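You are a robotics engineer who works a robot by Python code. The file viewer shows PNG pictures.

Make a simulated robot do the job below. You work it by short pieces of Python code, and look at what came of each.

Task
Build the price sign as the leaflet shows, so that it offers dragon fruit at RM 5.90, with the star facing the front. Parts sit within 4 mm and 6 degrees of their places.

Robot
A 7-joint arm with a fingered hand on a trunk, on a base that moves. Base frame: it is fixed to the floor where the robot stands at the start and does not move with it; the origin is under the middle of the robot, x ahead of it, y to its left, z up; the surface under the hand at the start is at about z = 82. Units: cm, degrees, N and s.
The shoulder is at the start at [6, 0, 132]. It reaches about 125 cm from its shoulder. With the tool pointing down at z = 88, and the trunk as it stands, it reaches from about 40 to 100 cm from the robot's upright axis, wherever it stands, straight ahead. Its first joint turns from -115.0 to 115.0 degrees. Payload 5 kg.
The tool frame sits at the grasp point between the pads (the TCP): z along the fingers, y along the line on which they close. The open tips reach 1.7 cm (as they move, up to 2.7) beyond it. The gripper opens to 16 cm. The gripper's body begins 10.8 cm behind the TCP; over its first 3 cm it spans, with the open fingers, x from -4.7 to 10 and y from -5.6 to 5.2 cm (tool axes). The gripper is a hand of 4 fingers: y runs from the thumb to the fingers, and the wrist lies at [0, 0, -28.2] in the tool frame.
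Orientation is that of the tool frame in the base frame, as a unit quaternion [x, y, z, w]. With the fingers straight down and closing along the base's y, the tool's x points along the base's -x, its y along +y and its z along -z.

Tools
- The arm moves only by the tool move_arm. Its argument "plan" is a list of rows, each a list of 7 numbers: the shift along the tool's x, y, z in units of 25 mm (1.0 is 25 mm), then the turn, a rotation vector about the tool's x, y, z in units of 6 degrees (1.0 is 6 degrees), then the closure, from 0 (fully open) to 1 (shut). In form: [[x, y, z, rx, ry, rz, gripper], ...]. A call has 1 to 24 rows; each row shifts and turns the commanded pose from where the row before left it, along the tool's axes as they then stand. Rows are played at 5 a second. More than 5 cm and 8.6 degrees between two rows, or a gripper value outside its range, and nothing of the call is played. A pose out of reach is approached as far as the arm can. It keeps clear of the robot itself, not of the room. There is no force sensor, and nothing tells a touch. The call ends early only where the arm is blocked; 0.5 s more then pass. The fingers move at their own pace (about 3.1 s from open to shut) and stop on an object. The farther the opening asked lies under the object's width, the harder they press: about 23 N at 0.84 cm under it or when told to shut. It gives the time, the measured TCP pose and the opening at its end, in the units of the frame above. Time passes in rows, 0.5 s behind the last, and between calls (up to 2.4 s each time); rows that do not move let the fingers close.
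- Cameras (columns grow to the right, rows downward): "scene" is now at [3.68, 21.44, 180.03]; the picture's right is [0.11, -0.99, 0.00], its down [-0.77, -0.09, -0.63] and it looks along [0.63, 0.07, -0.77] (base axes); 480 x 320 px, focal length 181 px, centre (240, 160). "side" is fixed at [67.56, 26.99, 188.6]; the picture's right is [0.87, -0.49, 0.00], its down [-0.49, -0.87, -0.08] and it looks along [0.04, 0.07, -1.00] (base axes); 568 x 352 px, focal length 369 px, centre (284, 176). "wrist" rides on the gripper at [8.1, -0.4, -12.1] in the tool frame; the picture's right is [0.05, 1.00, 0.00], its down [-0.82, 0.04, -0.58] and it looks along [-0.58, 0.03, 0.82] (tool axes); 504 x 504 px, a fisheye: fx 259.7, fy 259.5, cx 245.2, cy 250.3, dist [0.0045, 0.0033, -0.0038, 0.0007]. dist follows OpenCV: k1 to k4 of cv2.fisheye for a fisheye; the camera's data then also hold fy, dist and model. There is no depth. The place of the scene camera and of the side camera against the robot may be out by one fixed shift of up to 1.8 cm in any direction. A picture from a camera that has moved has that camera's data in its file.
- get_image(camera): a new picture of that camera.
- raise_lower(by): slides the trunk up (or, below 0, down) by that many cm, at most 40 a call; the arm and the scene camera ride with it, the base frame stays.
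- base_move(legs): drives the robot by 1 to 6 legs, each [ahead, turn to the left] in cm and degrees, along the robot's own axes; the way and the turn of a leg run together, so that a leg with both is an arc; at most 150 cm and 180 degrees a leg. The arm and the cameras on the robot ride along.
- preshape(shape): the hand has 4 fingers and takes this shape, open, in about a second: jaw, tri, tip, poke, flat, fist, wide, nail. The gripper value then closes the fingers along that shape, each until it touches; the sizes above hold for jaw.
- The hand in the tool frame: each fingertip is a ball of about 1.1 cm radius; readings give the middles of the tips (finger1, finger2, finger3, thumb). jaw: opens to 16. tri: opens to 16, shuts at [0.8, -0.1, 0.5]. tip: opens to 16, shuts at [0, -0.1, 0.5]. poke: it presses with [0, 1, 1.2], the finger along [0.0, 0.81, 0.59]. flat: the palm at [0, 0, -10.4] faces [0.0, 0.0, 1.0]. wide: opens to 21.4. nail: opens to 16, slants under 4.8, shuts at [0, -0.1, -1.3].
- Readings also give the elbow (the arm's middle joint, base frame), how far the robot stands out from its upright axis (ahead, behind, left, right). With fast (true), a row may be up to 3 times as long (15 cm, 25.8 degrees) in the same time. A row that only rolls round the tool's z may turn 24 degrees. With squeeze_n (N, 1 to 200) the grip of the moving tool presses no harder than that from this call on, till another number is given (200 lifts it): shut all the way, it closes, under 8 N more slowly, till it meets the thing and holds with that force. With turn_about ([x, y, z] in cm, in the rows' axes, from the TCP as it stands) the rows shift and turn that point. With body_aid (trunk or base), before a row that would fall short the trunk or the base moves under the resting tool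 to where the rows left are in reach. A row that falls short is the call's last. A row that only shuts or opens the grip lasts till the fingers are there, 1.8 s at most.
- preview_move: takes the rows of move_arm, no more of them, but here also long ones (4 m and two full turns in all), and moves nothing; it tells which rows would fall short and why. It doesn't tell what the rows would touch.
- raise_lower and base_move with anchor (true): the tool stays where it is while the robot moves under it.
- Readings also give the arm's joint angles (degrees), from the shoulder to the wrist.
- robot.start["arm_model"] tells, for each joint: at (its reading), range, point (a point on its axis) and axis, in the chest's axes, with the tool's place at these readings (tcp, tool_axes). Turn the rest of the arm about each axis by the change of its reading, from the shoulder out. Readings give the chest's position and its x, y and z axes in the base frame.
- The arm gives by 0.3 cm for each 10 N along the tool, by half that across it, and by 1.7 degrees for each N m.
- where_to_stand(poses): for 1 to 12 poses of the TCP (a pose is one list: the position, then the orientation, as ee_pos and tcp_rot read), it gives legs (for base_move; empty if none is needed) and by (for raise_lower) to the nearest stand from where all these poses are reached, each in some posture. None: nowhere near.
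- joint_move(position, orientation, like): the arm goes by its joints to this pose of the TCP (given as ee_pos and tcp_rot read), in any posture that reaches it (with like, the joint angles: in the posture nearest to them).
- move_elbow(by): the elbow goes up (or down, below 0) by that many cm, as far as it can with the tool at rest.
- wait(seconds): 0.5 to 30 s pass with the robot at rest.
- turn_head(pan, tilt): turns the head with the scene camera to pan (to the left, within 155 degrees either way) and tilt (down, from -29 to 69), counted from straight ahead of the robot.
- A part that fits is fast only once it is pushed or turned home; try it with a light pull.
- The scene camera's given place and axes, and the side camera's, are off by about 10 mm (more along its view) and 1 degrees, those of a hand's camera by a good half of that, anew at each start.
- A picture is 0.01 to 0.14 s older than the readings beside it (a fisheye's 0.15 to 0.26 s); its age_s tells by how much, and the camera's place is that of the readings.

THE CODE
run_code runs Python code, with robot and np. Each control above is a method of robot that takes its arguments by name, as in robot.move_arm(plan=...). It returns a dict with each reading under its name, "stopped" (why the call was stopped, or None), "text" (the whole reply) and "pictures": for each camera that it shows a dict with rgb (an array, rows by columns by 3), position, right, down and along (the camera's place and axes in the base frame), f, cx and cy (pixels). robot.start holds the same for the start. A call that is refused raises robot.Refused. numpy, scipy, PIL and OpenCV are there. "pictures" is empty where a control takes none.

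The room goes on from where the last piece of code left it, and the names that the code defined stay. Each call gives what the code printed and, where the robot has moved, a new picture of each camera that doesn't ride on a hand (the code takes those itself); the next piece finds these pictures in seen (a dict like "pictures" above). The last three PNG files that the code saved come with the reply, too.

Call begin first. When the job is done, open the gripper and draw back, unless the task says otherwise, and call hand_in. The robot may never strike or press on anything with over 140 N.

Request:
begin()

```text
The code runs in /workdir/runs/start0.
time_s: 0.0
ee_pos: [48.03, 41.96, 116.98]
tcp_rot: [0.0, 1.0, 0.0, 0.0]
grip_width: 15.98
shape: jaw
fingertips: [[3.0, 8.94, 0.75], [-0.02, 9.0, 0.62], [-3.01, 8.99, 0.69], [0.04, -9.19, 0.36]]
joint angles: [-31.2, 25.3, 16.8, 112.0, -10.3, 44.1, -36.1]
elbow: [26.6, 13.89, 175.15]
trunk travel left (down, up): [-67.5, 31.5]
robot x, y, heading: [0.04, -0.29, -0.0]
stands out: [54.8, 31.0, 52.2, 35.0]
chest position: [-0.0, 0.01, 131.88]
chest axes: [[1.0, 0.0, -0.0001], [0.0, 1.0, -0.0002], [0.0001, 0.0002, 1.0]]
head pan, tilt: [6.3, 50.8]
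at 0 s; pictures: scene, side
```

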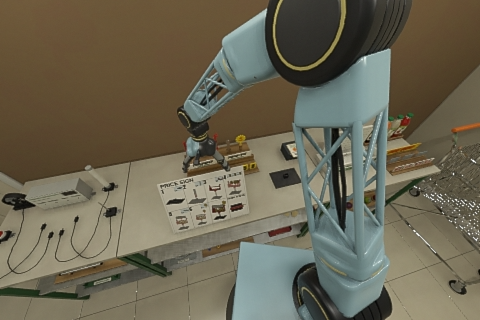

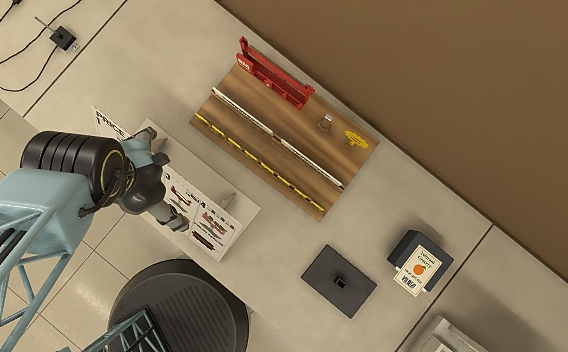

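```python
import numpy as np, cv2
from PIL import Image
print(robot.start.keys())
print(robot.start['arm_model'])
def save(p,name,s=2,box=None):
    im=Image.fromarray(np.asarray(p['rgb']).astype(np.uint8))
    if box: im=im.crop(box)
    im=im.resize((int(im.width*s),int(im.height*s)),Image.LANCZOS)
    im.save(name)
r=robot.get_image(camera='wrist')
print(r.keys(), r['text'])
w=r['pictures']['wrist']
print({k:v for k,v in w.items() if k!='rgb'})
save(w,'w.png',2)
save(robot.start['pictures']['side'],'side.png',2.5)
save(robot.start['pictures']['scene'],'scene.png',5,(140,110,340,250))
```

```text
dict_keys(['stopped', 'text', 'time_s', 'ee_pos', 'tcp_rot', 'grip_width', 'shape', 'fingertips', 'joint angles', 'elbow', 'trunk travel left (down, up)', 'robot x, y, heading', 'stands out', 'chest position', 'chest axes', 'head pan, tilt', 'pictures', 'arm_model'])
{'at': [-31.2, 25.29, 16.82, 112.05, -10.29, 44.07, -36.09], 'range': [[-112.0, 112.0], [-18.0, 155.0], [-147.0, 147.0], [2.0, 147.0], [-164.0, 164.0], [-115.0, 115.0], [-172.0, 172.0]], 'point': [[5.99, -0.03, -9.99], [5.99, -0.03, 0.01], [11.47, 3.28, 13.55], [26.79, 14.01, 43.38], [35.25, 24.31, 35.74], [48.1, 41.93, 13.24], [48.11, 41.92, 6.24]], 'axis': [[0.0001, 0.0002, -1.0], [-0.518, 0.8554, 0.0002], [0.3654, 0.2211, 0.9042], [-0.7196, 0.6832, 0.1238], [0.4101, 0.562, -0.7183], [-0.8081, 0.589, -0.0005], [0.0005, -0.0001, -1.0]], 'slides': [False, False, False, False, False, False, False], 'tcp': [48.12, 41.92, -14.94], 'tool_axes': [[-1.0, -0.0001, -0.0005], [-0.0001, 1.0, -0.0001], [0.0005, -0.0001, -1.0]]}
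dict_keys(['stopped', 'text', 'taken', 'pictures']) taken
{'position': array([ 39.94,  41.46, 129.  ]), 'right': array([-0.051 ,  0.9987, -0.0017]), 'down': array([0.8144, 0.0426, 0.5789]), 'along': array([ 0.5781,  0.0282, -0.8155]), 'f': 259.7, 'cx': 245.2, 'cy': 250.3, 'fy': 259.5, 'dist': array([ 0.0045,  0.0033, -0.0038,  0.0007]), 'model': 'fisheye', 'age_s': 0.229}
at 0 s; pictures: w.png, side.png, scene.png
```

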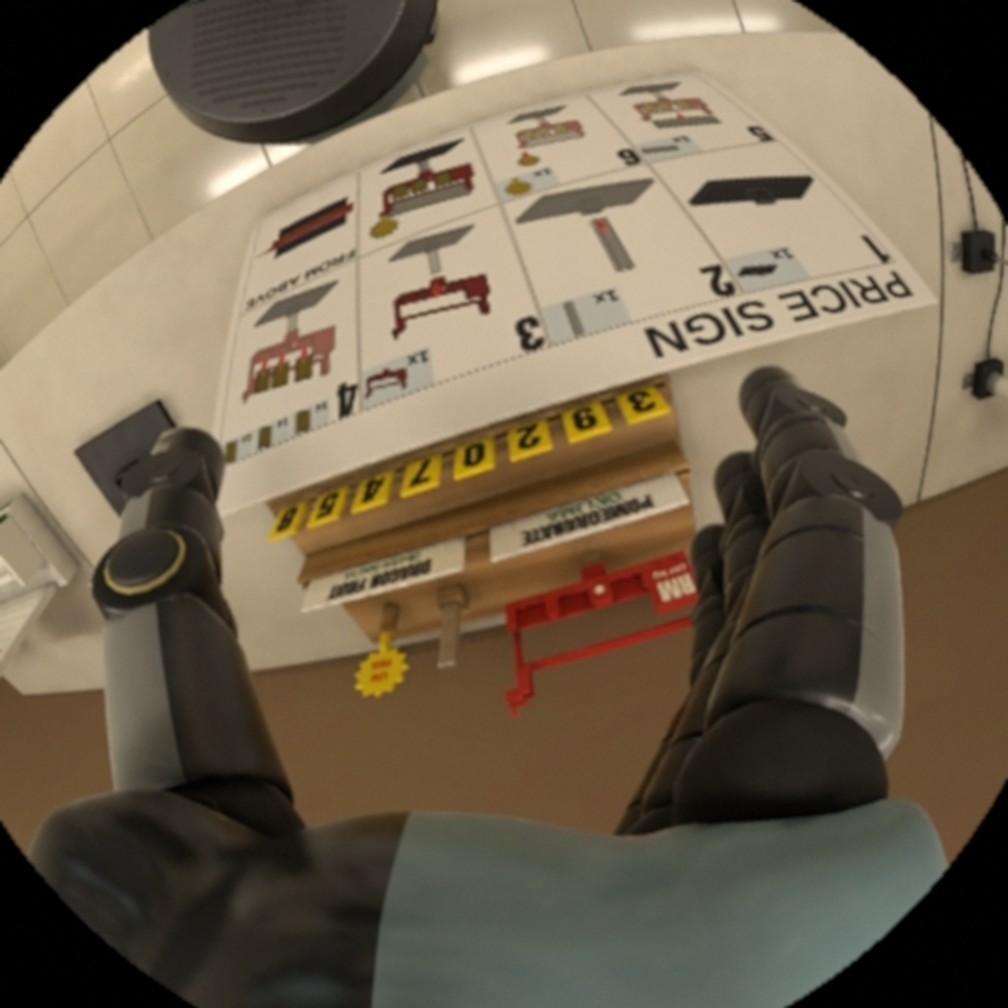

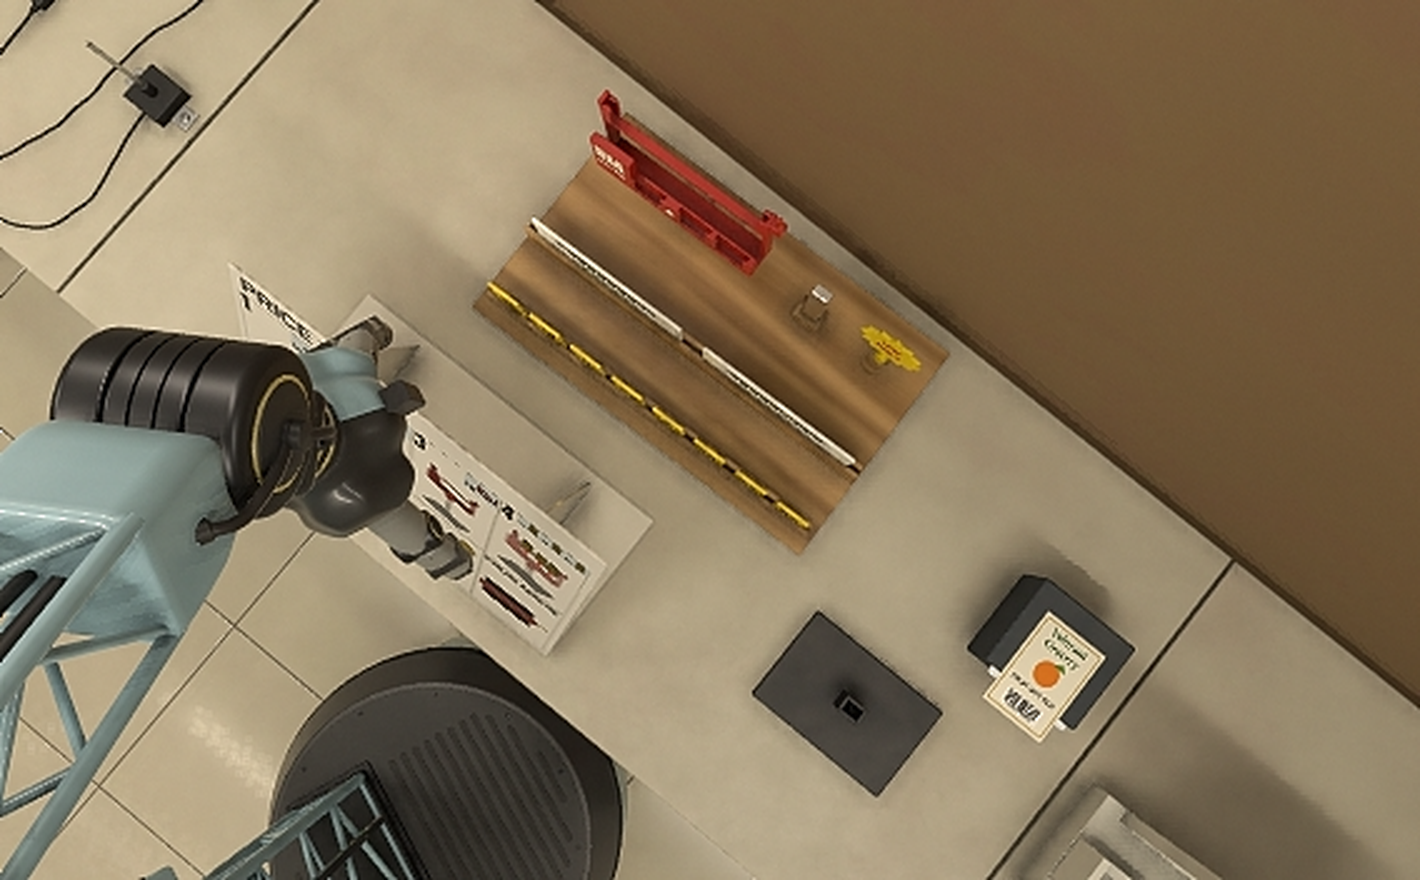

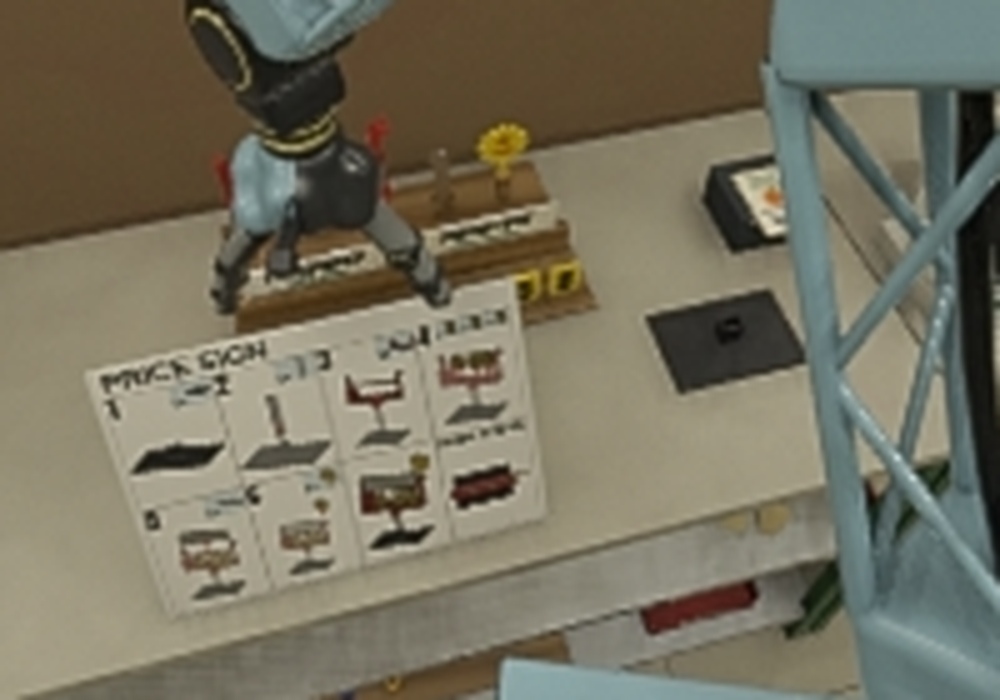

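```python
from scipy.spatial.transform import Rotation as Rot
import pickle
S0=robot.start['pictures']
def ray(p,u,v):
    if p.get('model')=='fisheye':
        K=np.array([[p['f'],0,p['cx']],[0,p['fy'],p['cy']],[0,0,1.]])
        xd=(u-p['cx'])/p['f']; yd=(v-p['cy'])/p['fy']; td=np.hypot(xd,yd); t=td; k=p['dist']
        for _ in range(10):
            t=td/(1+k[0]*t**2+k[1]*t**4+k[2]*t**6+k[3]*t**8)
        s=np.sin(t)/max(td,1e-9); d=np.array([xd*s,yd*s,np.cos(t)])
    else:
        d=np.array([(u-p['cx'])/p['f'],(v-p['cy'])/p['f'],1.])
    d=d[0]*np.array(p['right'])+d[1]*np.array(p['down'])+d[2]*np.array(p['along'])
    return np.array(p['position'],float),d/np.linalg.norm(d)
def proj(p,X):
    X=np.asarray(X,float); D=X-np.array(p['position'])
    x=D@np.array(p['right']);y=D@np.array(p['down']);z=D@np.array(p['along'])
    if p.get('model')=='fisheye':
        r=np.hypot(x,y); t=np.arctan2(r,z); k=p['dist']
        td=t*(1+k[0]*t**2+k[1]*t**4+k[2]*t**6+k[3]*t**8); s=td/np.maximum(r,1e-9)
        return np.stack([p['cx']+p['f']*x*s,p['cy']+p['fy']*y*s],-1)
    return np.stack([p['cx']+p['f']*x/z,p['cy']+p['f']*y/z],-1)
def onz(p,u,v,z):
    o,d=ray(p,u,v); return o+d*(z-o[2])/d[2]
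def tri(obs):
    A=np.zeros((3,3));b=np.zeros(3);R=[]
    for p,u,v in obs:
        o,d=ray(p,u,v);M=np.eye(3)-np.outer(d,d);A+=M;b+=M@o;R.append((o,M))
    X=np.linalg.solve(A,b)
    return X,[round(float(np.linalg.norm(M@(X-o))),2) for o,M in R]
np.set_printoptions(precision=2,suppress=True)
sd=S0['side']
for n,(u,v,z) in dict(base1=(820,612,82.5),base2=(942,712,82.5),base3=(878,795,82.5),base4=(753,692,82.5),socket=(850,707,84),
   tray1=(474,305,84),tray2=(801,553,84),tray3=(949,354,90),wall1=(540,0,82),wall2=(1420,710,82),edge1=(0,248,82),edge2=(750,875,82),
   leaf1=(371,294,82),leaf2=(653,521,82),leaf3=(551,654,82)).items():
    print(n,onz(sd,u/2.5,v/2.5,z))
sc=S0['scene']
def sp(u,v): return (sc,140+u/5,110+v/5)
def sdp(u,v): return (sd,u/2.5,v/2.5)
def wp(u,v): return (w,u/2,v/2)
print('star',tri([sp(503,143),sdp(890,348),wp(381,671)]))
print('post top',tri([sp(441,150),sdp(821,293),wp(447,664)]))
print('leaf TL',tri([sp(85,370),sdp(230,263),wp(938,303)]))
print('leaf TR',tri([sp(515,278),sdp(607,562),wp(222,515)]))
print('leaf BR',tri([sp(548,517),sdp(545,652)]))
print('base',tri([sp(646,317),sdp(820,612)]),tri([sp(680,392),sdp(753,692)]),tri([sp(768,290),sdp(942,712)]))
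```

```text
base1 [72.73 10.76 82.5 ]
base2 [79.1  -5.69 82.5 ]
base3 [68.2  -9.99 82.5 ]
base4 [61.66  6.77 82.5 ]
socket [70.31  0.3  84.  ]
tray1 [55.58 60.83 84.  ]
tray2 [74.09 17.73 84.  ]
tray3 [98.28 28.85 90.  ]
wall1 [79.99 90.24 82.  ]
wall2 [126.37 -32.41  82.  ]
edge1 [10.08 95.02 82.  ]
edge2 [ 51.35 -10.61  82.  ]
leaf1 [45.47 68.59 82.  ]
leaf2 [61.24 29.14 82.  ]
leaf3 [43.75 21.72 82.  ]
star (array([92.35, 31.37, 92.85]), [0.83, 1.03, 0.89])
post top (array([88.82, 39.55, 93.94]), [1.05, 1.31, 1.04])
leaf TL (array([ 42.  ,  64.56, 109.33]), [1.26, 1.69, 1.32])
leaf TR (array([ 57.69,  26.78, 107.88]), [1.19, 0.72, 0.79])
leaf BR (array([43.98, 21.5 , 84.95]), [0.88, 0.88])
base (array([72.69, 10.52, 83.78]), [0.43, 0.43]) (array([61.77,  6.51, 84.13]), [0.56, 0.56]) (array([79.  , -5.66, 83.57]), [0.29, 0.29])
at 0 s; pictures: none, as the robot has not moved
```

```python
import time
TH=np.radians(21.5)
A=np.array([np.cos(TH),np.sin(TH),0]);B=np.array([-np.sin(TH),np.cos(TH),0]);Z=np.array([0,0,1.])
TM=np.stack([A,B,Z],1)   # table->base
def T2B(v): return TM@np.asarray(v,float)
def B2T(v): return TM.T@np.asarray(v,float)
R0=Rot.from_quat([0,1,0,0]).as_matrix()
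def ori(yaw=0,pitch=0,roll=0):
    # base-frame tool matrix. yaw about z (0: tool x=-A, y=+B); pitch>0: fingers lean forward (+A); 
    return TM@Rot.from_euler('z',yaw,degrees=True).as_matrix()@Rot.from_euler('y',-pitch,degrees=True).as_matrix()@Rot.from_euler('x',roll,degrees=True).as_matrix()@R0
class St: pass
st=St(); st.r=robot.start; st.g=0.0
def pose():
    return np.array(st.r['ee_pos'],float),Rot.from_quat(st.r['tcp_rot']).as_matrix()
def rows_to(p0,Ra,p1,Rb,g,step=3.0,ang=6.0,n=None):
    rv=Rot.from_matrix(Ra.T@Rb).as_rotvec()
    if n is None: n=int(max(1,np.ceil(np.linalg.norm(p1-p0)/step),np.ceil(np.degrees(np.linalg.norm(rv))/ang)))
    rows=[];Rc=Ra.copy();dR=Rot.from_rotvec(rv/n).as_matrix()
    for i in range(n):
        d=Rc.T@((p1-p0)/n)
        rows.append([*(d/2.5).tolist(),*(np.degrees(rv/n)/6).tolist(),float(g)]);Rc=Rc@dR
    return rows
def play(rows,**kw):
    for i in range(0,len(rows),24):
        r=robot.move_arm(plan=rows[i:i+24],**kw); st.r=r
        if r['stopped']: print('STOPPED',r['stopped']); break
    return r
def status():
    p,R=pose(); print('T pos',B2T(p),'grip',st.r['grip_width'],'joints',st.r['joint angles'],'t',st.r['time_s'])
def go(pT,R=None,g=None,step=3.0,ang=6.0,quiet=False,**kw):
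    p0,Ra=pose(); 
    if R is None: R=Ra
    if g is not None: st.g=g
    r=play(rows_to(p0,Ra,T2B(pT),R,st.g,step,ang),**kw)
    p,Rn=pose()
    if not quiet: print('at',B2T(p),'err',B2T(p)-np.array(pT),'rot err',np.degrees(Rot.from_matrix(TM.T@Rn@R.T@TM).as_rotvec()),'grip',r['grip_width'])
    return r
def prev(wps):
    p0,Ra=pose();rows=[]
    for pT,R in wps:
        rows+=rows_to(p0,Ra,T2B(pT),R,st.g,n=2);p0,Ra=T2B(pT),R
    print(robot.preview_move(plan=rows)['text'])
P={}
def snap(name,cam='wrist'):
    r=robot.get_image(camera=cam);p=r['pictures'][cam];p['tcp']=pose();P[name]=p;return p
def virt(p,target,up=(0,0,1),f=900,W=1000,H=800):
    # virtual pinhole view out of picture p, looking at target (table coordinates)
    o=np.array(p['position']);al=T2B(target)-o;al/=np.linalg.norm(al)
    ri=np.cross(al,T2B(up));ri/=np.linalg.norm(ri);dn=np.cross(al,ri)
    u,v=np.meshgrid(np.arange(W),np.arange(H))
    X=o+al+((u-W/2)/f)[...,None]*ri+((v-H/2)/f)[...,None]*dn
    m=proj(p,X).astype(np.float32)
    im=cv2.remap(np.asarray(p['rgb']).astype(np.uint8),m[...,0],m[...,1],cv2.INTER_CUBIC)
    return dict(rgb=im,position=o,right=ri,down=dn,along=al,f=f,cx=W/2,cy=H/2)
CAM=np.array([8.1,-0.4,-12.1])
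def tcp_for_cam(cT,R): return np.array(cT)-B2T(R@CAM)
status()
R=ori(0,35)
t1=tcp_for_cam([36,33,111],R);print(t1)
prev([([52,22,120],ori(0,15)),(t1,R)])
```

```text
T pos [ 60.07  21.44 116.98] grip 15.98 joints [-31.2, 25.3, 16.8, 112.0, -10.3, 44.1, -36.1] t 0.0
[ 49.58  33.4  105.73]
every row is in reach
fingertips at the last pose, as now bent (base frame): [[28.8, 56.8, 103.5], [31.1, 57.7, 105.2], [33.3, 58.6, 106.9], [37.6, 40.7, 105.5]]
at 0 s; pictures: scene, side
```

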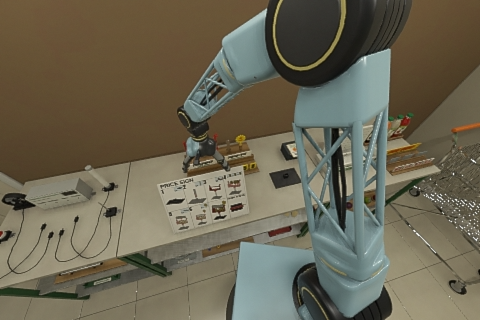

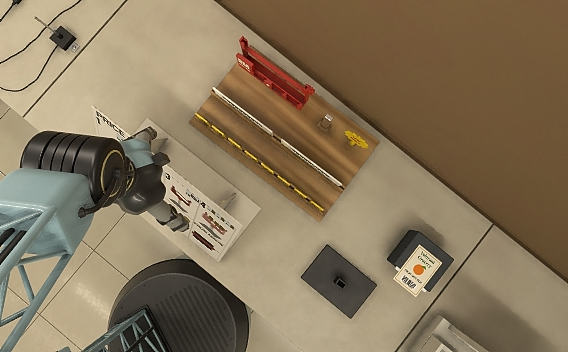

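```python
go([52,22,120],ori(0,15))
go(t1,R)
p=snap('L1')
go(tcp_for_cam([36,14,111],R),R)
p2=snap('L2')
def rect(p,c,ex,ey,wcm,hcm,s=25):
    u,v=np.meshgrid(np.arange(int(wcm*s)),np.arange(int(hcm*s)))
    X=T2B(c)+((u/s-wcm/2)[...,None])*T2B(ex)+((v/s-hcm/2)[...,None])*T2B(ey)
    m=proj(p,X).astype(np.float32)
    return cv2.remap(np.asarray(p['rgb']).astype(np.uint8),m[...,0],m[...,1],cv2.INTER_CUBIC)
ex=[0,-1,0];ey=[-0.52,0,-0.854]
Image.fromarray(rect(p,[56,24,96],ex,ey,46,34,28)).save('a.png')
Image.fromarray(rect(p2,[56,24,96],ex,ey,46,34,28)).save('b.png')
```

```text
at [ 52.04  22.1  119.95] err [ 0.04  0.1  -0.05] rot err [0.1  0.12 0.02] grip 15.98
at [ 49.64  33.12 105.84] err [ 0.07 -0.28  0.11] rot err [-0.08  0.21 -0.04] grip 15.98
at [ 49.66  20.08 105.78] err [0.09 5.68 0.05] rot err [ 0.04 -0.11  0.17] grip 15.98
at 5 s; pictures: scene, side, a.png, b.png
```

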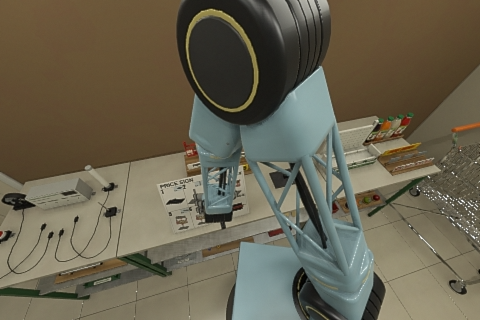

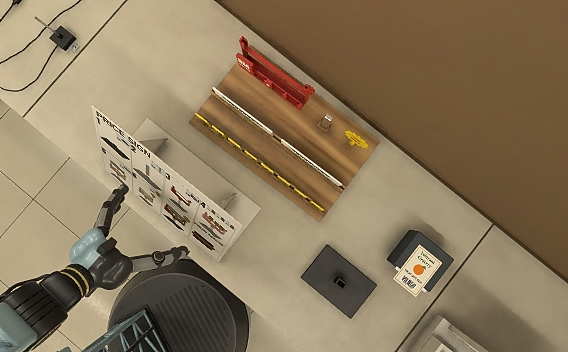

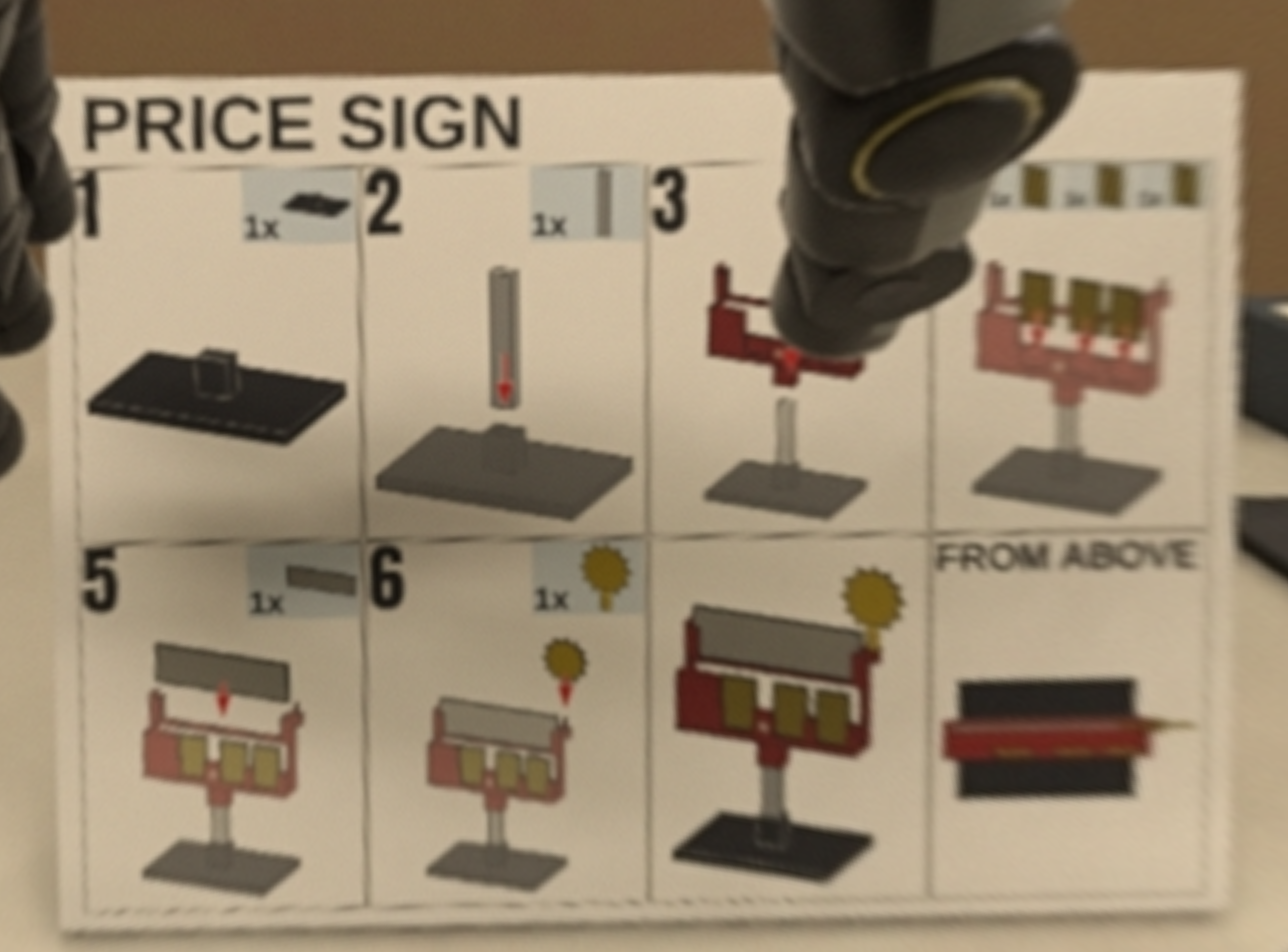

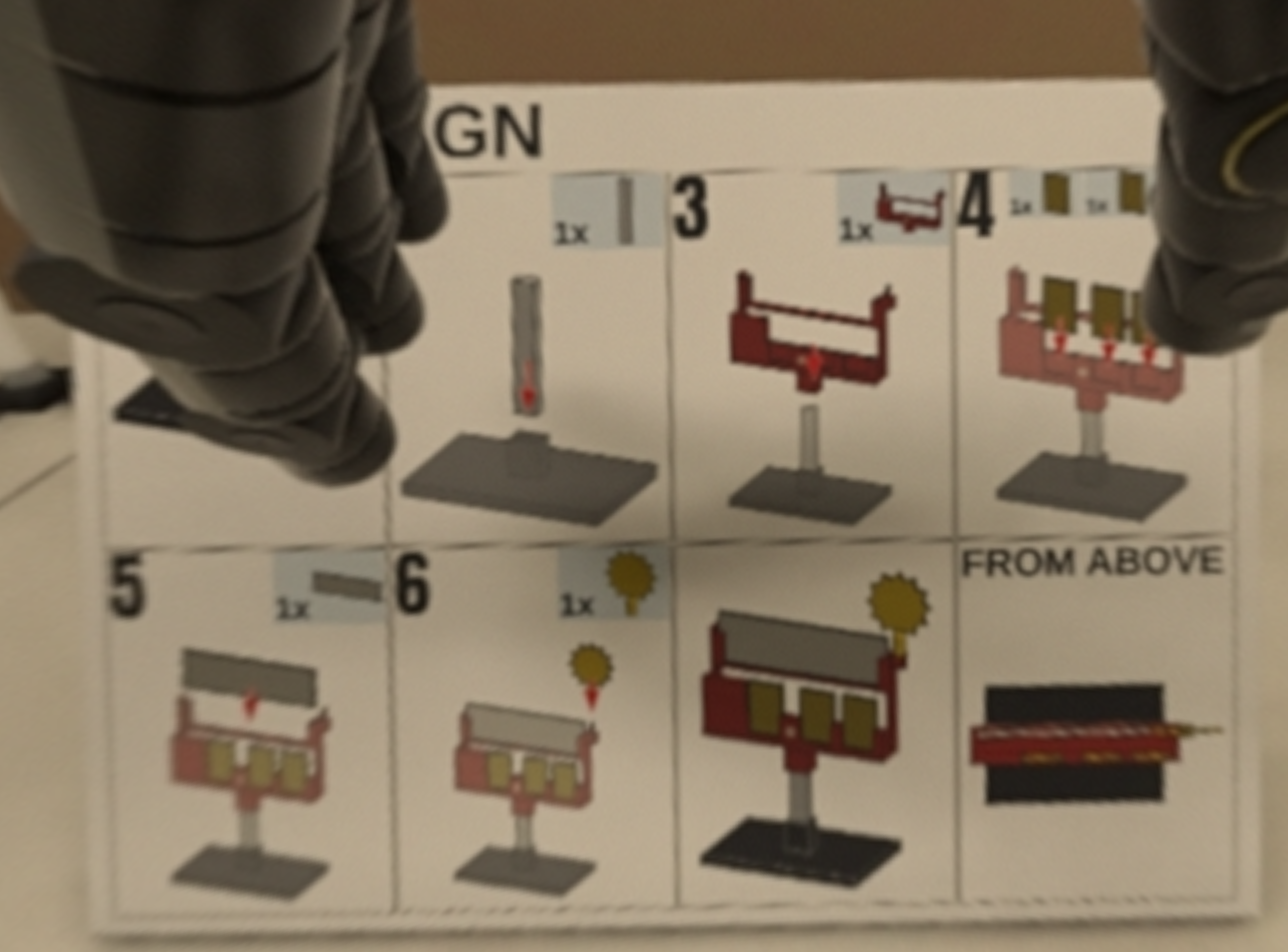

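```python
print(st.r['text'])
Image.fromarray(rect(P['L2'],[53,13.5,90.5],ex,ey,22,15,55)).save('a.png')
```

```text
time_s: 5.1
ee_pos: [38.85, 36.88, 105.78]
tcp_rot: [-0.179, 0.936, 0.057, 0.296]
grip_width: 15.98
shape: jaw
fingertips: [[3.04, 9.02, 0.63], [0.02, 8.99, 0.6], [-2.99, 9.06, 0.6], [0.04, -9.19, 0.36]]
joint angles: [-54.9, 27.5, 5.4, 146.9, -133.6, 32.7, 79.9]
elbow: [21.22, 22.3, 173.93]
out of reach, approached as far as the arm can: row 6 (row 6: joint 4 at its end (1 is at the shoulder); short by 2.7 cm and 0.0 degrees)
joints allow a turn about the tool's z of: [150.0, -290.0]
trunk travel left (down, up): [-67.5, 31.5]
robot x, y, heading: [0.04, -0.29, -0.0]
stands out: [44.6, 31.0, 48.0, 35.0]
chest position: [-0.13, 0.13, 131.83]
chest axes: [[1.0, 0.0001, 0.0], [-0.0001, 1.0, -0.0003], [0.0, 0.0003, 1.0]]
head pan, tilt: [6.3, 50.8]
at 5 s; pictures: a.png
```

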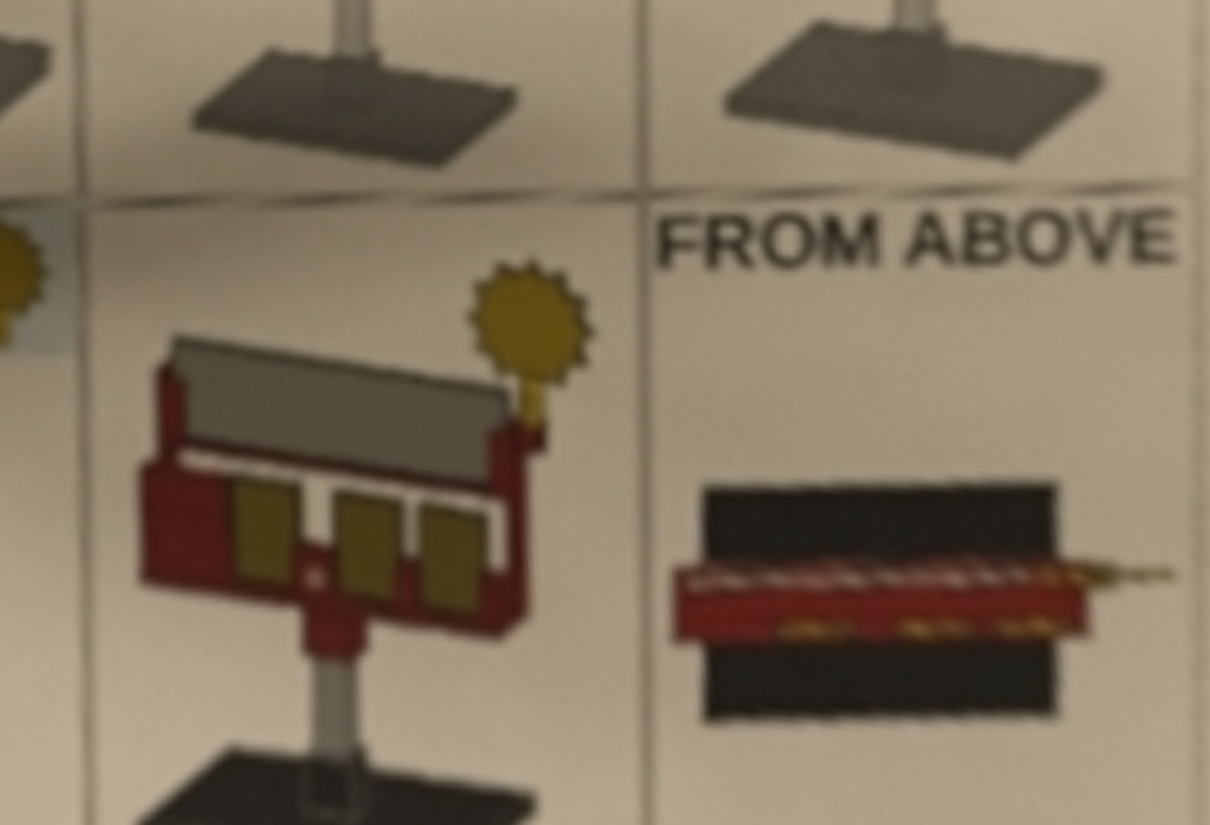

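```python
go([52,22,122],ori(0,15))
go([80,22,120],ori(0,15))
go([84,22,108],ori(0,15)); snap('T1')
go([84,3,108],ori(0,15)); snap('T2')
v1=virt(P['T1'],[88,20,88],f=900,W=1200,H=900);Image.fromarray(v1['rgb']).save('a.png')
v2=virt(P['T2'],[88,3,88],f=900,W=1200,H=900);Image.fromarray(v2['rgb']).save('b.png')
status()
```

```text
at [ 52.25  22.   121.95] err [ 0.25  0.   -0.05] rot err [-0.24  0.19 -0.02] grip 15.98
at [ 79.82  21.75 120.17] err [-0.18 -0.25  0.17] rot err [-0.17  0.54 -0.03] grip 15.98
at [ 84.17  22.17 108.02] err [0.17 0.17 0.02] rot err [-0.09 -0.42 -0.23] grip 15.98
at [ 83.93   2.74 108.02] err [-0.07 -0.26  0.02] rot err [ 0.23 -0.48 -0.07] grip 15.98
T pos [ 83.93   2.74 108.02] grip 15.98 joints [-14.0, 43.1, 16.3, 95.5, -24.9, 29.1, -66.4] t 13.0
at 13 s; pictures: scene, side, a.png, b.png
```

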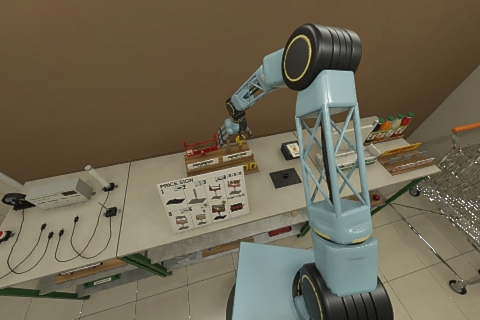

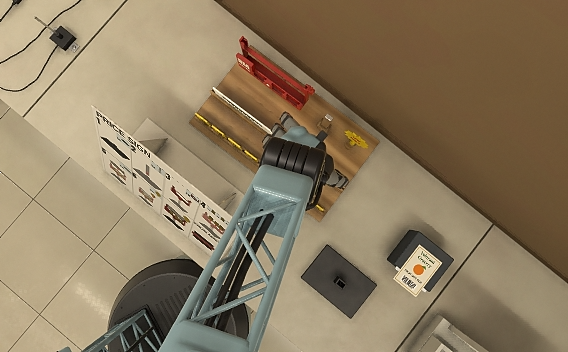

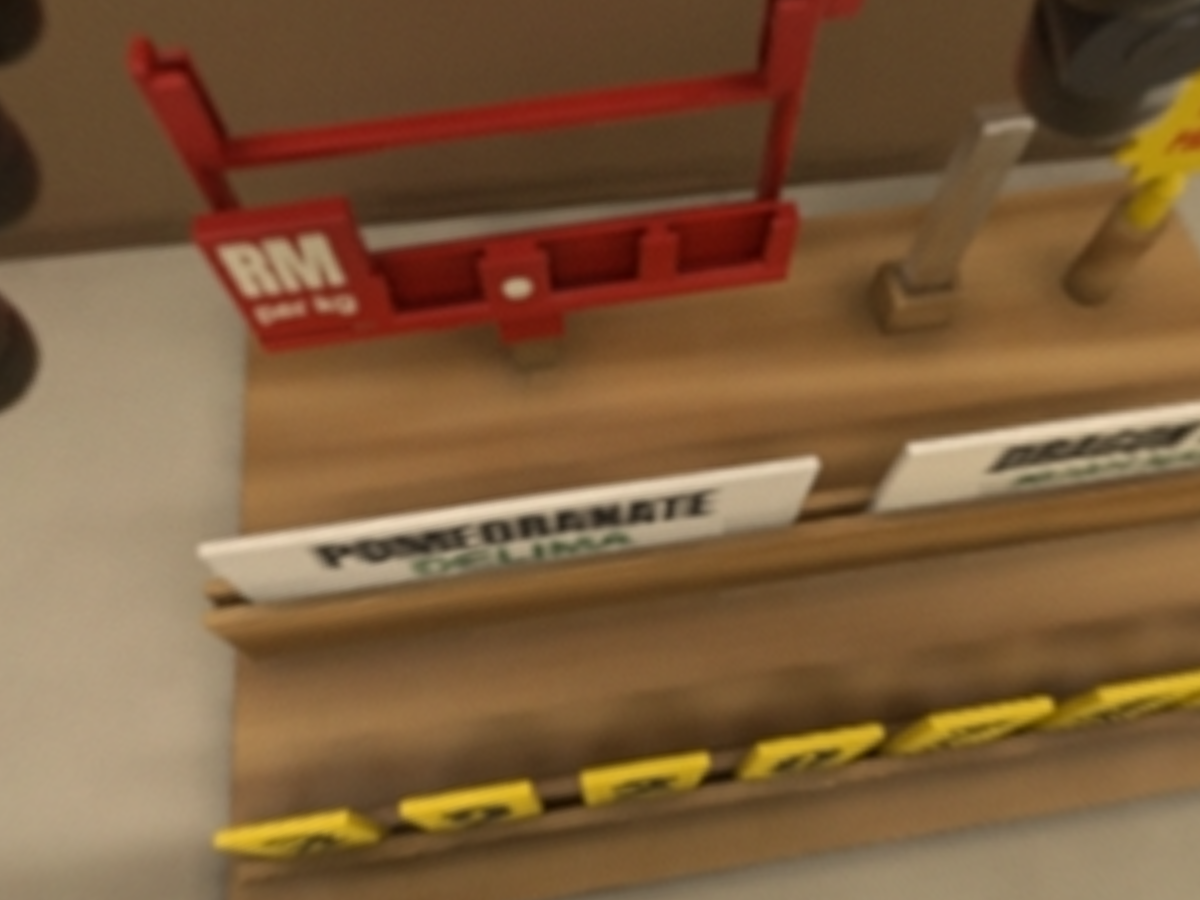

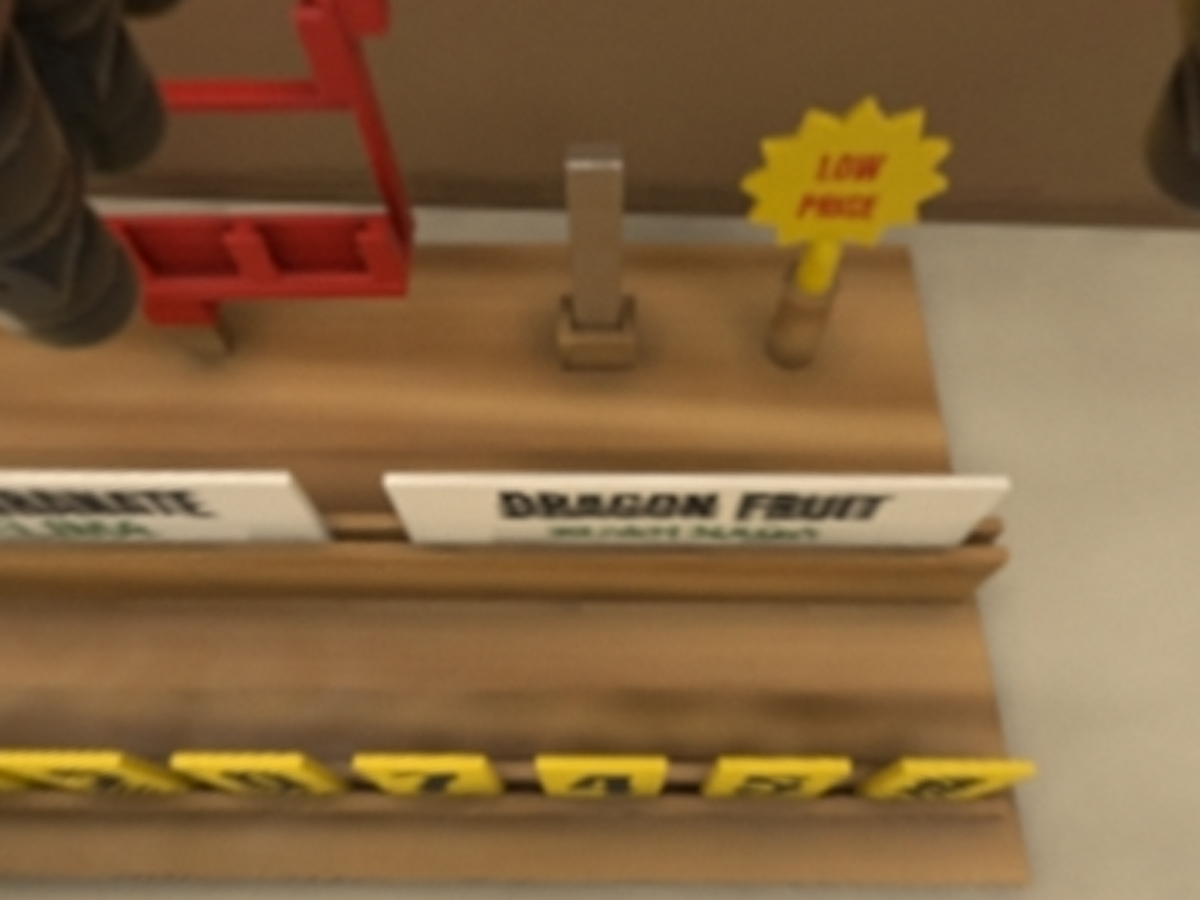

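```python
go([78,3,116],ori(0,10))
st.r=robot.base_move(legs=[[5,0]]);print(st.r['text'])
v=virt(w,[78,13,86],f=1300,W=1400,H=500);Image.fromarray(v['rgb']).save('a.png')
```

```text
at [ 77.97   3.08 115.95] err [-0.03  0.08 -0.05] rot err [ 0.05 -0.18  0.04] grip 15.98
time_s: 15.2
ee_pos: [76.35, 31.65, 116.1]
tcp_rot: [-0.187, 0.979, 0.015, 0.084]
grip_width: 15.98
shape: jaw
fingertips: [[3.04, 9.02, 0.63], [0.02, 8.99, 0.6], [-2.99, 9.06, 0.6], [0.04, -9.19, 0.36]]
joint angles: [-10.3, 34.7, 21.3, 99.0, -20.2, 40.0, -69.9]
elbow: [42.06, 7.16, 170.65]
trunk travel left (down, up): [-67.4, 31.6]
robot x, y, heading: [5.26, -0.03, -0.1]
stands out: [76.7, 31.0, 42.6, 35.0]
chest position: [4.94, -0.07, 131.89]
chest axes: [[1.0, 0.0003, 0.001], [-0.0003, 1.0, -0.0001], [-0.001, 0.0001, 1.0]]
head pan, tilt: [6.3, 50.7]
at 15 s; pictures: scene, side, a.png
```

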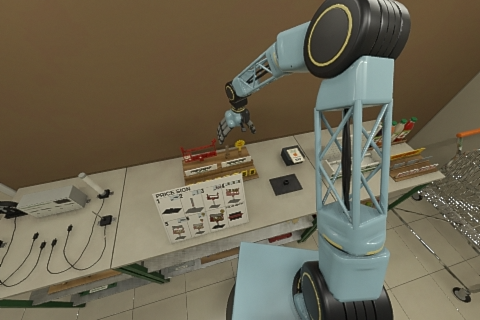

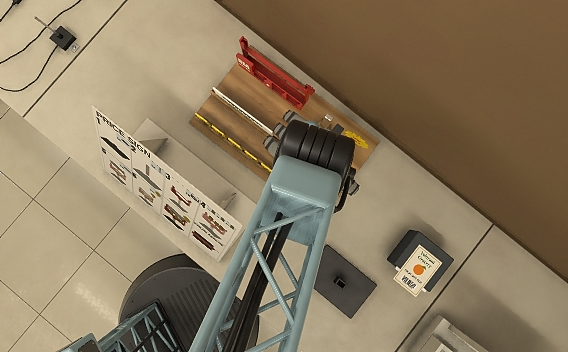

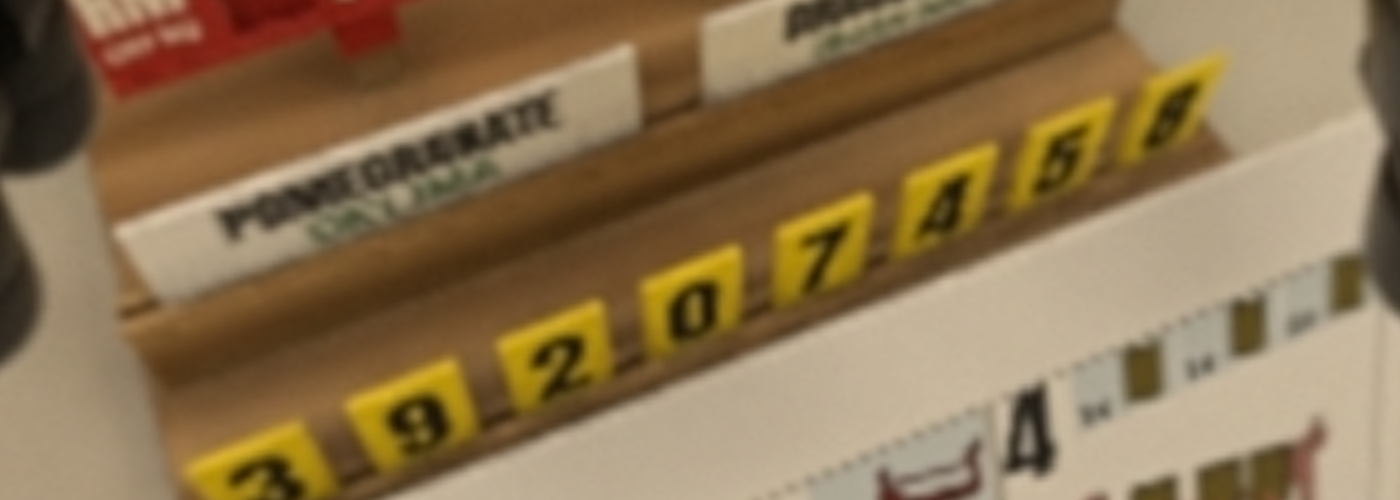

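```python
P={k:v for k,v in P.items()}
views=[('c0',[86,24,112],ori(0,20)),('c1',[89,22,108],ori(0,30)),('c2',[88,4,106],ori(0,30)),('c3',[86,4,106],ori(0,5)),('c4',[86,-10,104],ori(30,15)),('c5',[86,-8,106],ori(60,5)),
 ('c6',[86,10,110],ori(-30,15)),('c7',[87,18,112],ori(-60,5)),('c8',[87,26,112],ori(-90,0)),('c9',[87,8,110],ori(-90,0))]
for n,pT,R in views:
    go(pT,R); robot.wait(seconds=0.5); snap(n)
status()
def sheet(names,fn,cols=3,s=1):
    ims=[np.asarray(P[n]['rgb'])[::-1,::-1] for n in names]
    while len(ims)%cols: ims.append(np.zeros_like(ims[0]))
    im=np.vstack([np.hstack(ims[i:i+cols]) for i in range(0,len(ims),cols)])
    Image.fromarray(im.astype(np.uint8)).resize((int(im.shape[1]*s),int(im.shape[0]*s))).save(fn)
sheet([v[0] for v in views][:6],'a.png');sheet([v[0] for v in views][6:],'b.png',2)
```

```text
at [ 86.33  23.96 112.  ] err [ 0.33 -0.04  0.  ] rot err [ 0.18  0.5  -0.06] grip 15.98
at [ 88.89  22.01 107.87] err [-0.11  0.01 -0.13] rot err [ 0.21 -0.12 -0.08] grip 15.98
at [ 87.98   3.91 106.15] err [-0.02 -0.09  0.15] rot err [-0.22 -0.41 -0.06] grip 15.98
at [ 86.09   4.05 106.09] err [0.09 0.05 0.09] rot err [0.15 0.3  0.09] grip 15.98
at [ 85.98 -10.06 104.05] err [-0.02 -0.06  0.05] rot err [-0.3  -0.31  0.13] grip 15.98
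at [ 85.84  -8.07 105.86] err [-0.16 -0.07 -0.14] rot err [0.16 0.06 0.14] grip 15.98
at [ 86.06  10.15 110.12] err [0.06 0.15 0.12] rot err [ 0.06  0.12 -0.29] grip 15.98
at [ 86.98  17.8  111.95] err [-0.02 -0.2  -0.05] rot err [ 0.05 -0.02 -0.07] grip 15.98
at [ 87.07  26.08 111.86] err [ 0.07  0.08 -0.14] rot err [-0.25 -0.03  0.1 ] grip 15.98
at [ 86.95   7.99 110.02] err [-0.05 -0.01  0.02] rot err [ 0.57 -0.03  0.26] grip 15.98
T pos [ 86.95   7.99 110.02] grip 15.98 joints [-25.4, 46.2, 7.5, 82.5, -6.1, 51.6, 12.6] t 38.1
at 39 s; pictures: scene, side, a.png, b.png
```

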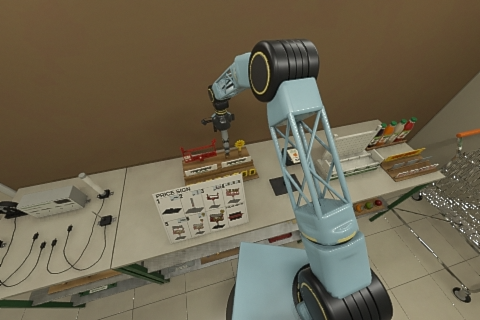

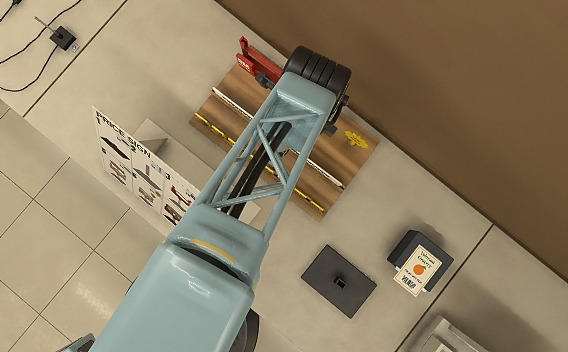

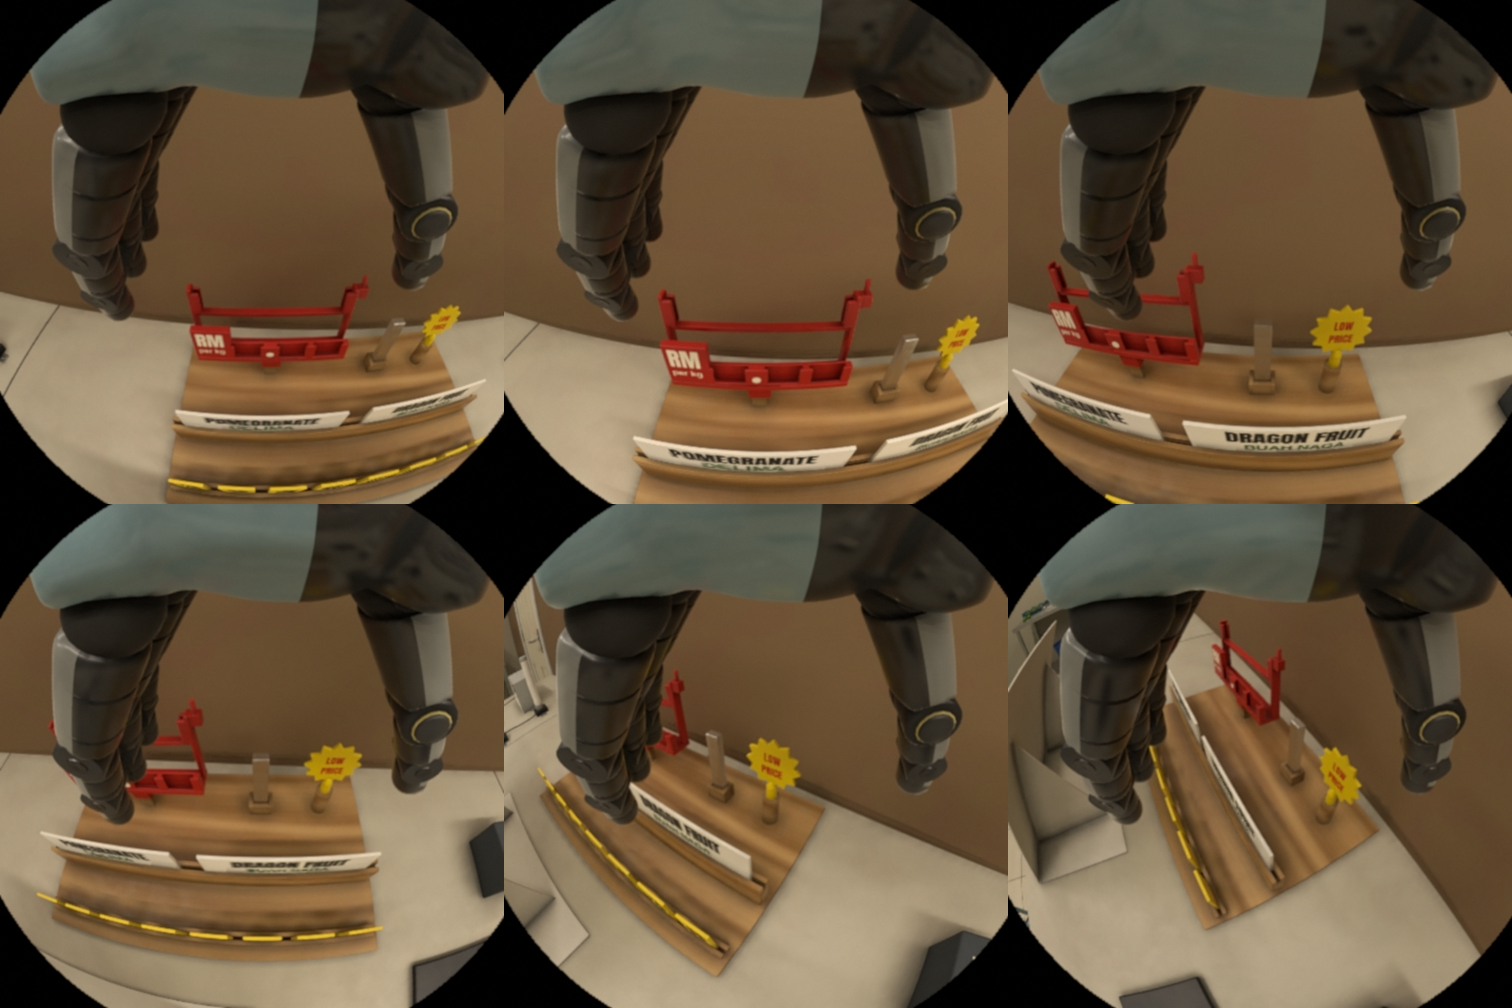

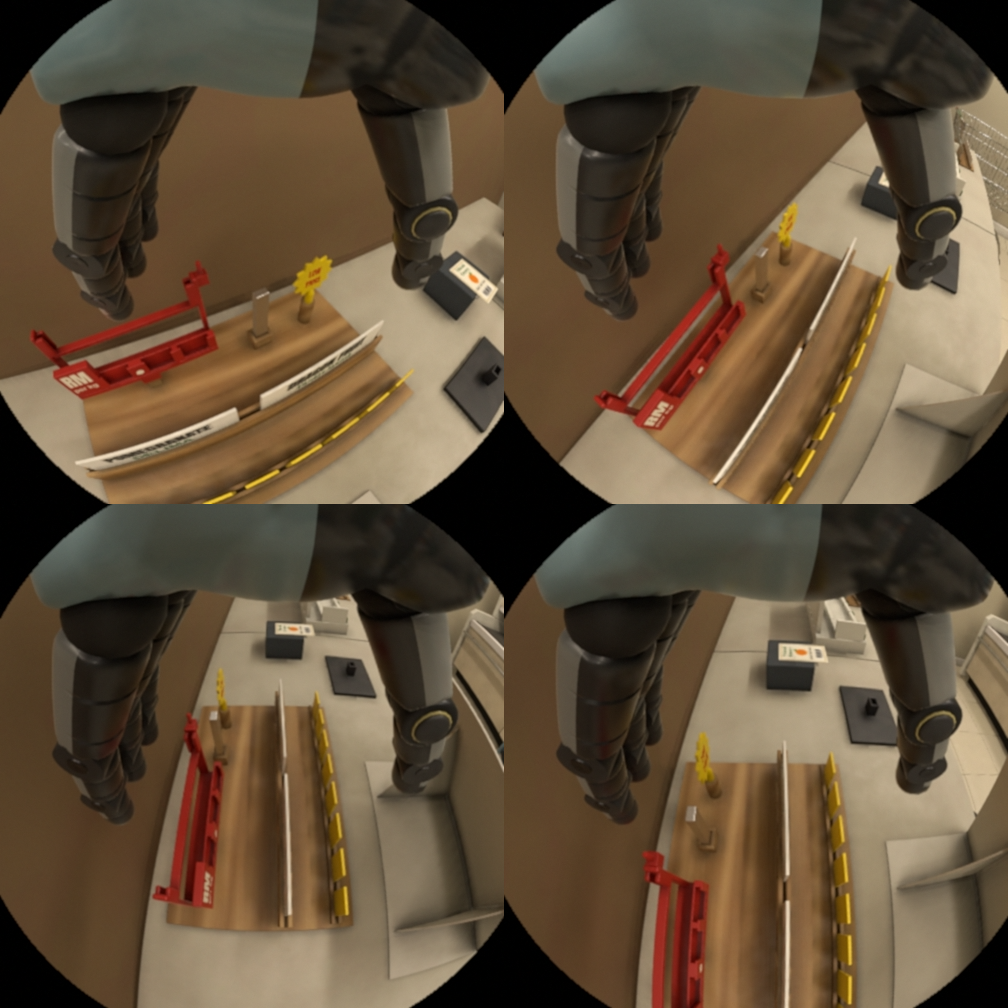

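```python
st.cp=T2B([87,8,110]);st.cR=ori(-90,0);st.log=[]
def go(pT,R=None,g=None,step=3.0,ang=6.0,quiet=False,n=None,**kw):
    if R is None: R=st.cR
    if g is not None: st.g=g
    rows=rows_to(st.cp,st.cR,T2B(pT),R,st.g,step,ang,n)
    for i in range(0,len(rows),24):
        r=robot.move_arm(plan=rows[i:i+24],**kw); st.r=r
        bad=r['stopped'] or 'out of reach' in r['text'] or 'blocked' in r['text']
        if bad:
            print('!!!',r['text']); st.cp,st.cR=pose(); raise RuntimeError('move fell short')
    st.cp=T2B(pT);st.cR=R
    p,Rn=pose();e=B2T(p)-np.array(pT);er=np.degrees(Rot.from_matrix(TM.T@Rn@R.T@TM).as_rotvec())
    st.log.append((np.array(pT,float),R,e,er))
    if not quiet: print('at',B2T(p),'err',e,'rot',er,'grip',r['grip_width'])
    return r
def cur(): return B2T(st.cp)
def snap(name,cam='wrist'):
    r=robot.get_image(camera=cam);p=r['pictures'][cam];p['tcp']=pose();p['cmd']=(st.cp.copy(),st.cR.copy());p['rd']={k:v for k,v in st.r.items() if k!='pictures'};P[name]=p;return p
views2=[('f0',[90,16,112],ori(-90,0),0),('f1',[95,24,110],ori(-90,0),0.35),('f2',[95,12,110],ori(-90,0),0.35),('f3',[95,2,108],ori(-90,0),0.35),('f4',[95,-6,103],ori(-90,0),0.35),
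 ('b0',[78,-16,105],ori(-90,0),0),('b1',[66,-25,96],ori(-90,0),0),('b2',[68,-26,96],ori(-45,0),0),('b3',[68,-25.5,94],ori(0,0),0),('b4',[66,-25.5,92],ori(0,20),0),('b5',[68,-24,96],ori(45,0),0)]
for n,pT,R,g in views2:
    go(pT,R,g); robot.wait(seconds=0.5); snap(n)
status()
sheet([v[0] for v in views2][:6],'a.png');sheet([v[0] for v in views2][6:],'b.png',3)
```

```text
at [ 89.98  16.17 112.14] err [-0.02  0.17  0.14] rot [0.28 0.19 0.36] grip 15.98
at [ 95.18  24.08 109.98] err [ 0.18  0.08 -0.02] rot [ 0.22 -0.12  0.36] grip 10.88
at [ 95.1   12.11 109.82] err [ 0.1   0.11 -0.18] rot [ 0.38 -0.16  0.36] grip 10.33
at [ 95.18   2.19 108.09] err [0.18 0.19 0.09] rot [ 0.45 -0.25  0.36] grip 10.33
at [ 95.22  -5.67 102.96] err [ 0.22  0.33 -0.04] rot [ 0.32 -0.06  0.36] grip 10.33
at [ 77.95 -16.01 104.93] err [-0.05 -0.01 -0.07] rot [ 0.45 -0.25  0.26] grip 15.99
at [ 66.12 -24.98  95.95] err [ 0.12  0.02 -0.05] rot [ 0.29 -0.22  0.26] grip 15.99
at [ 68.17 -25.96  95.95] err [ 0.17  0.04 -0.05] rot [-0.06 -0.1   0.32] grip 15.99
at [ 68.15 -25.38  93.79] err [ 0.15  0.12 -0.21] rot [0.02 0.11 0.51] grip 15.99
at [ 66.09 -25.45  91.94] err [ 0.09  0.05 -0.06] rot [ 0.39 -0.01  0.23] grip 15.99
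at [ 68.05 -23.85  95.9 ] err [ 0.05  0.15 -0.1 ] rot [0.31 0.18 0.4 ] grip 15.99
T pos [ 68.05 -23.85  95.9 ] grip 15.99 joints [28.2, 53.3, 39.5, 110.8, -55.7, 37.7, -109.4] t 60.7
at 61 s; pictures: scene, side, a.png, b.png
```

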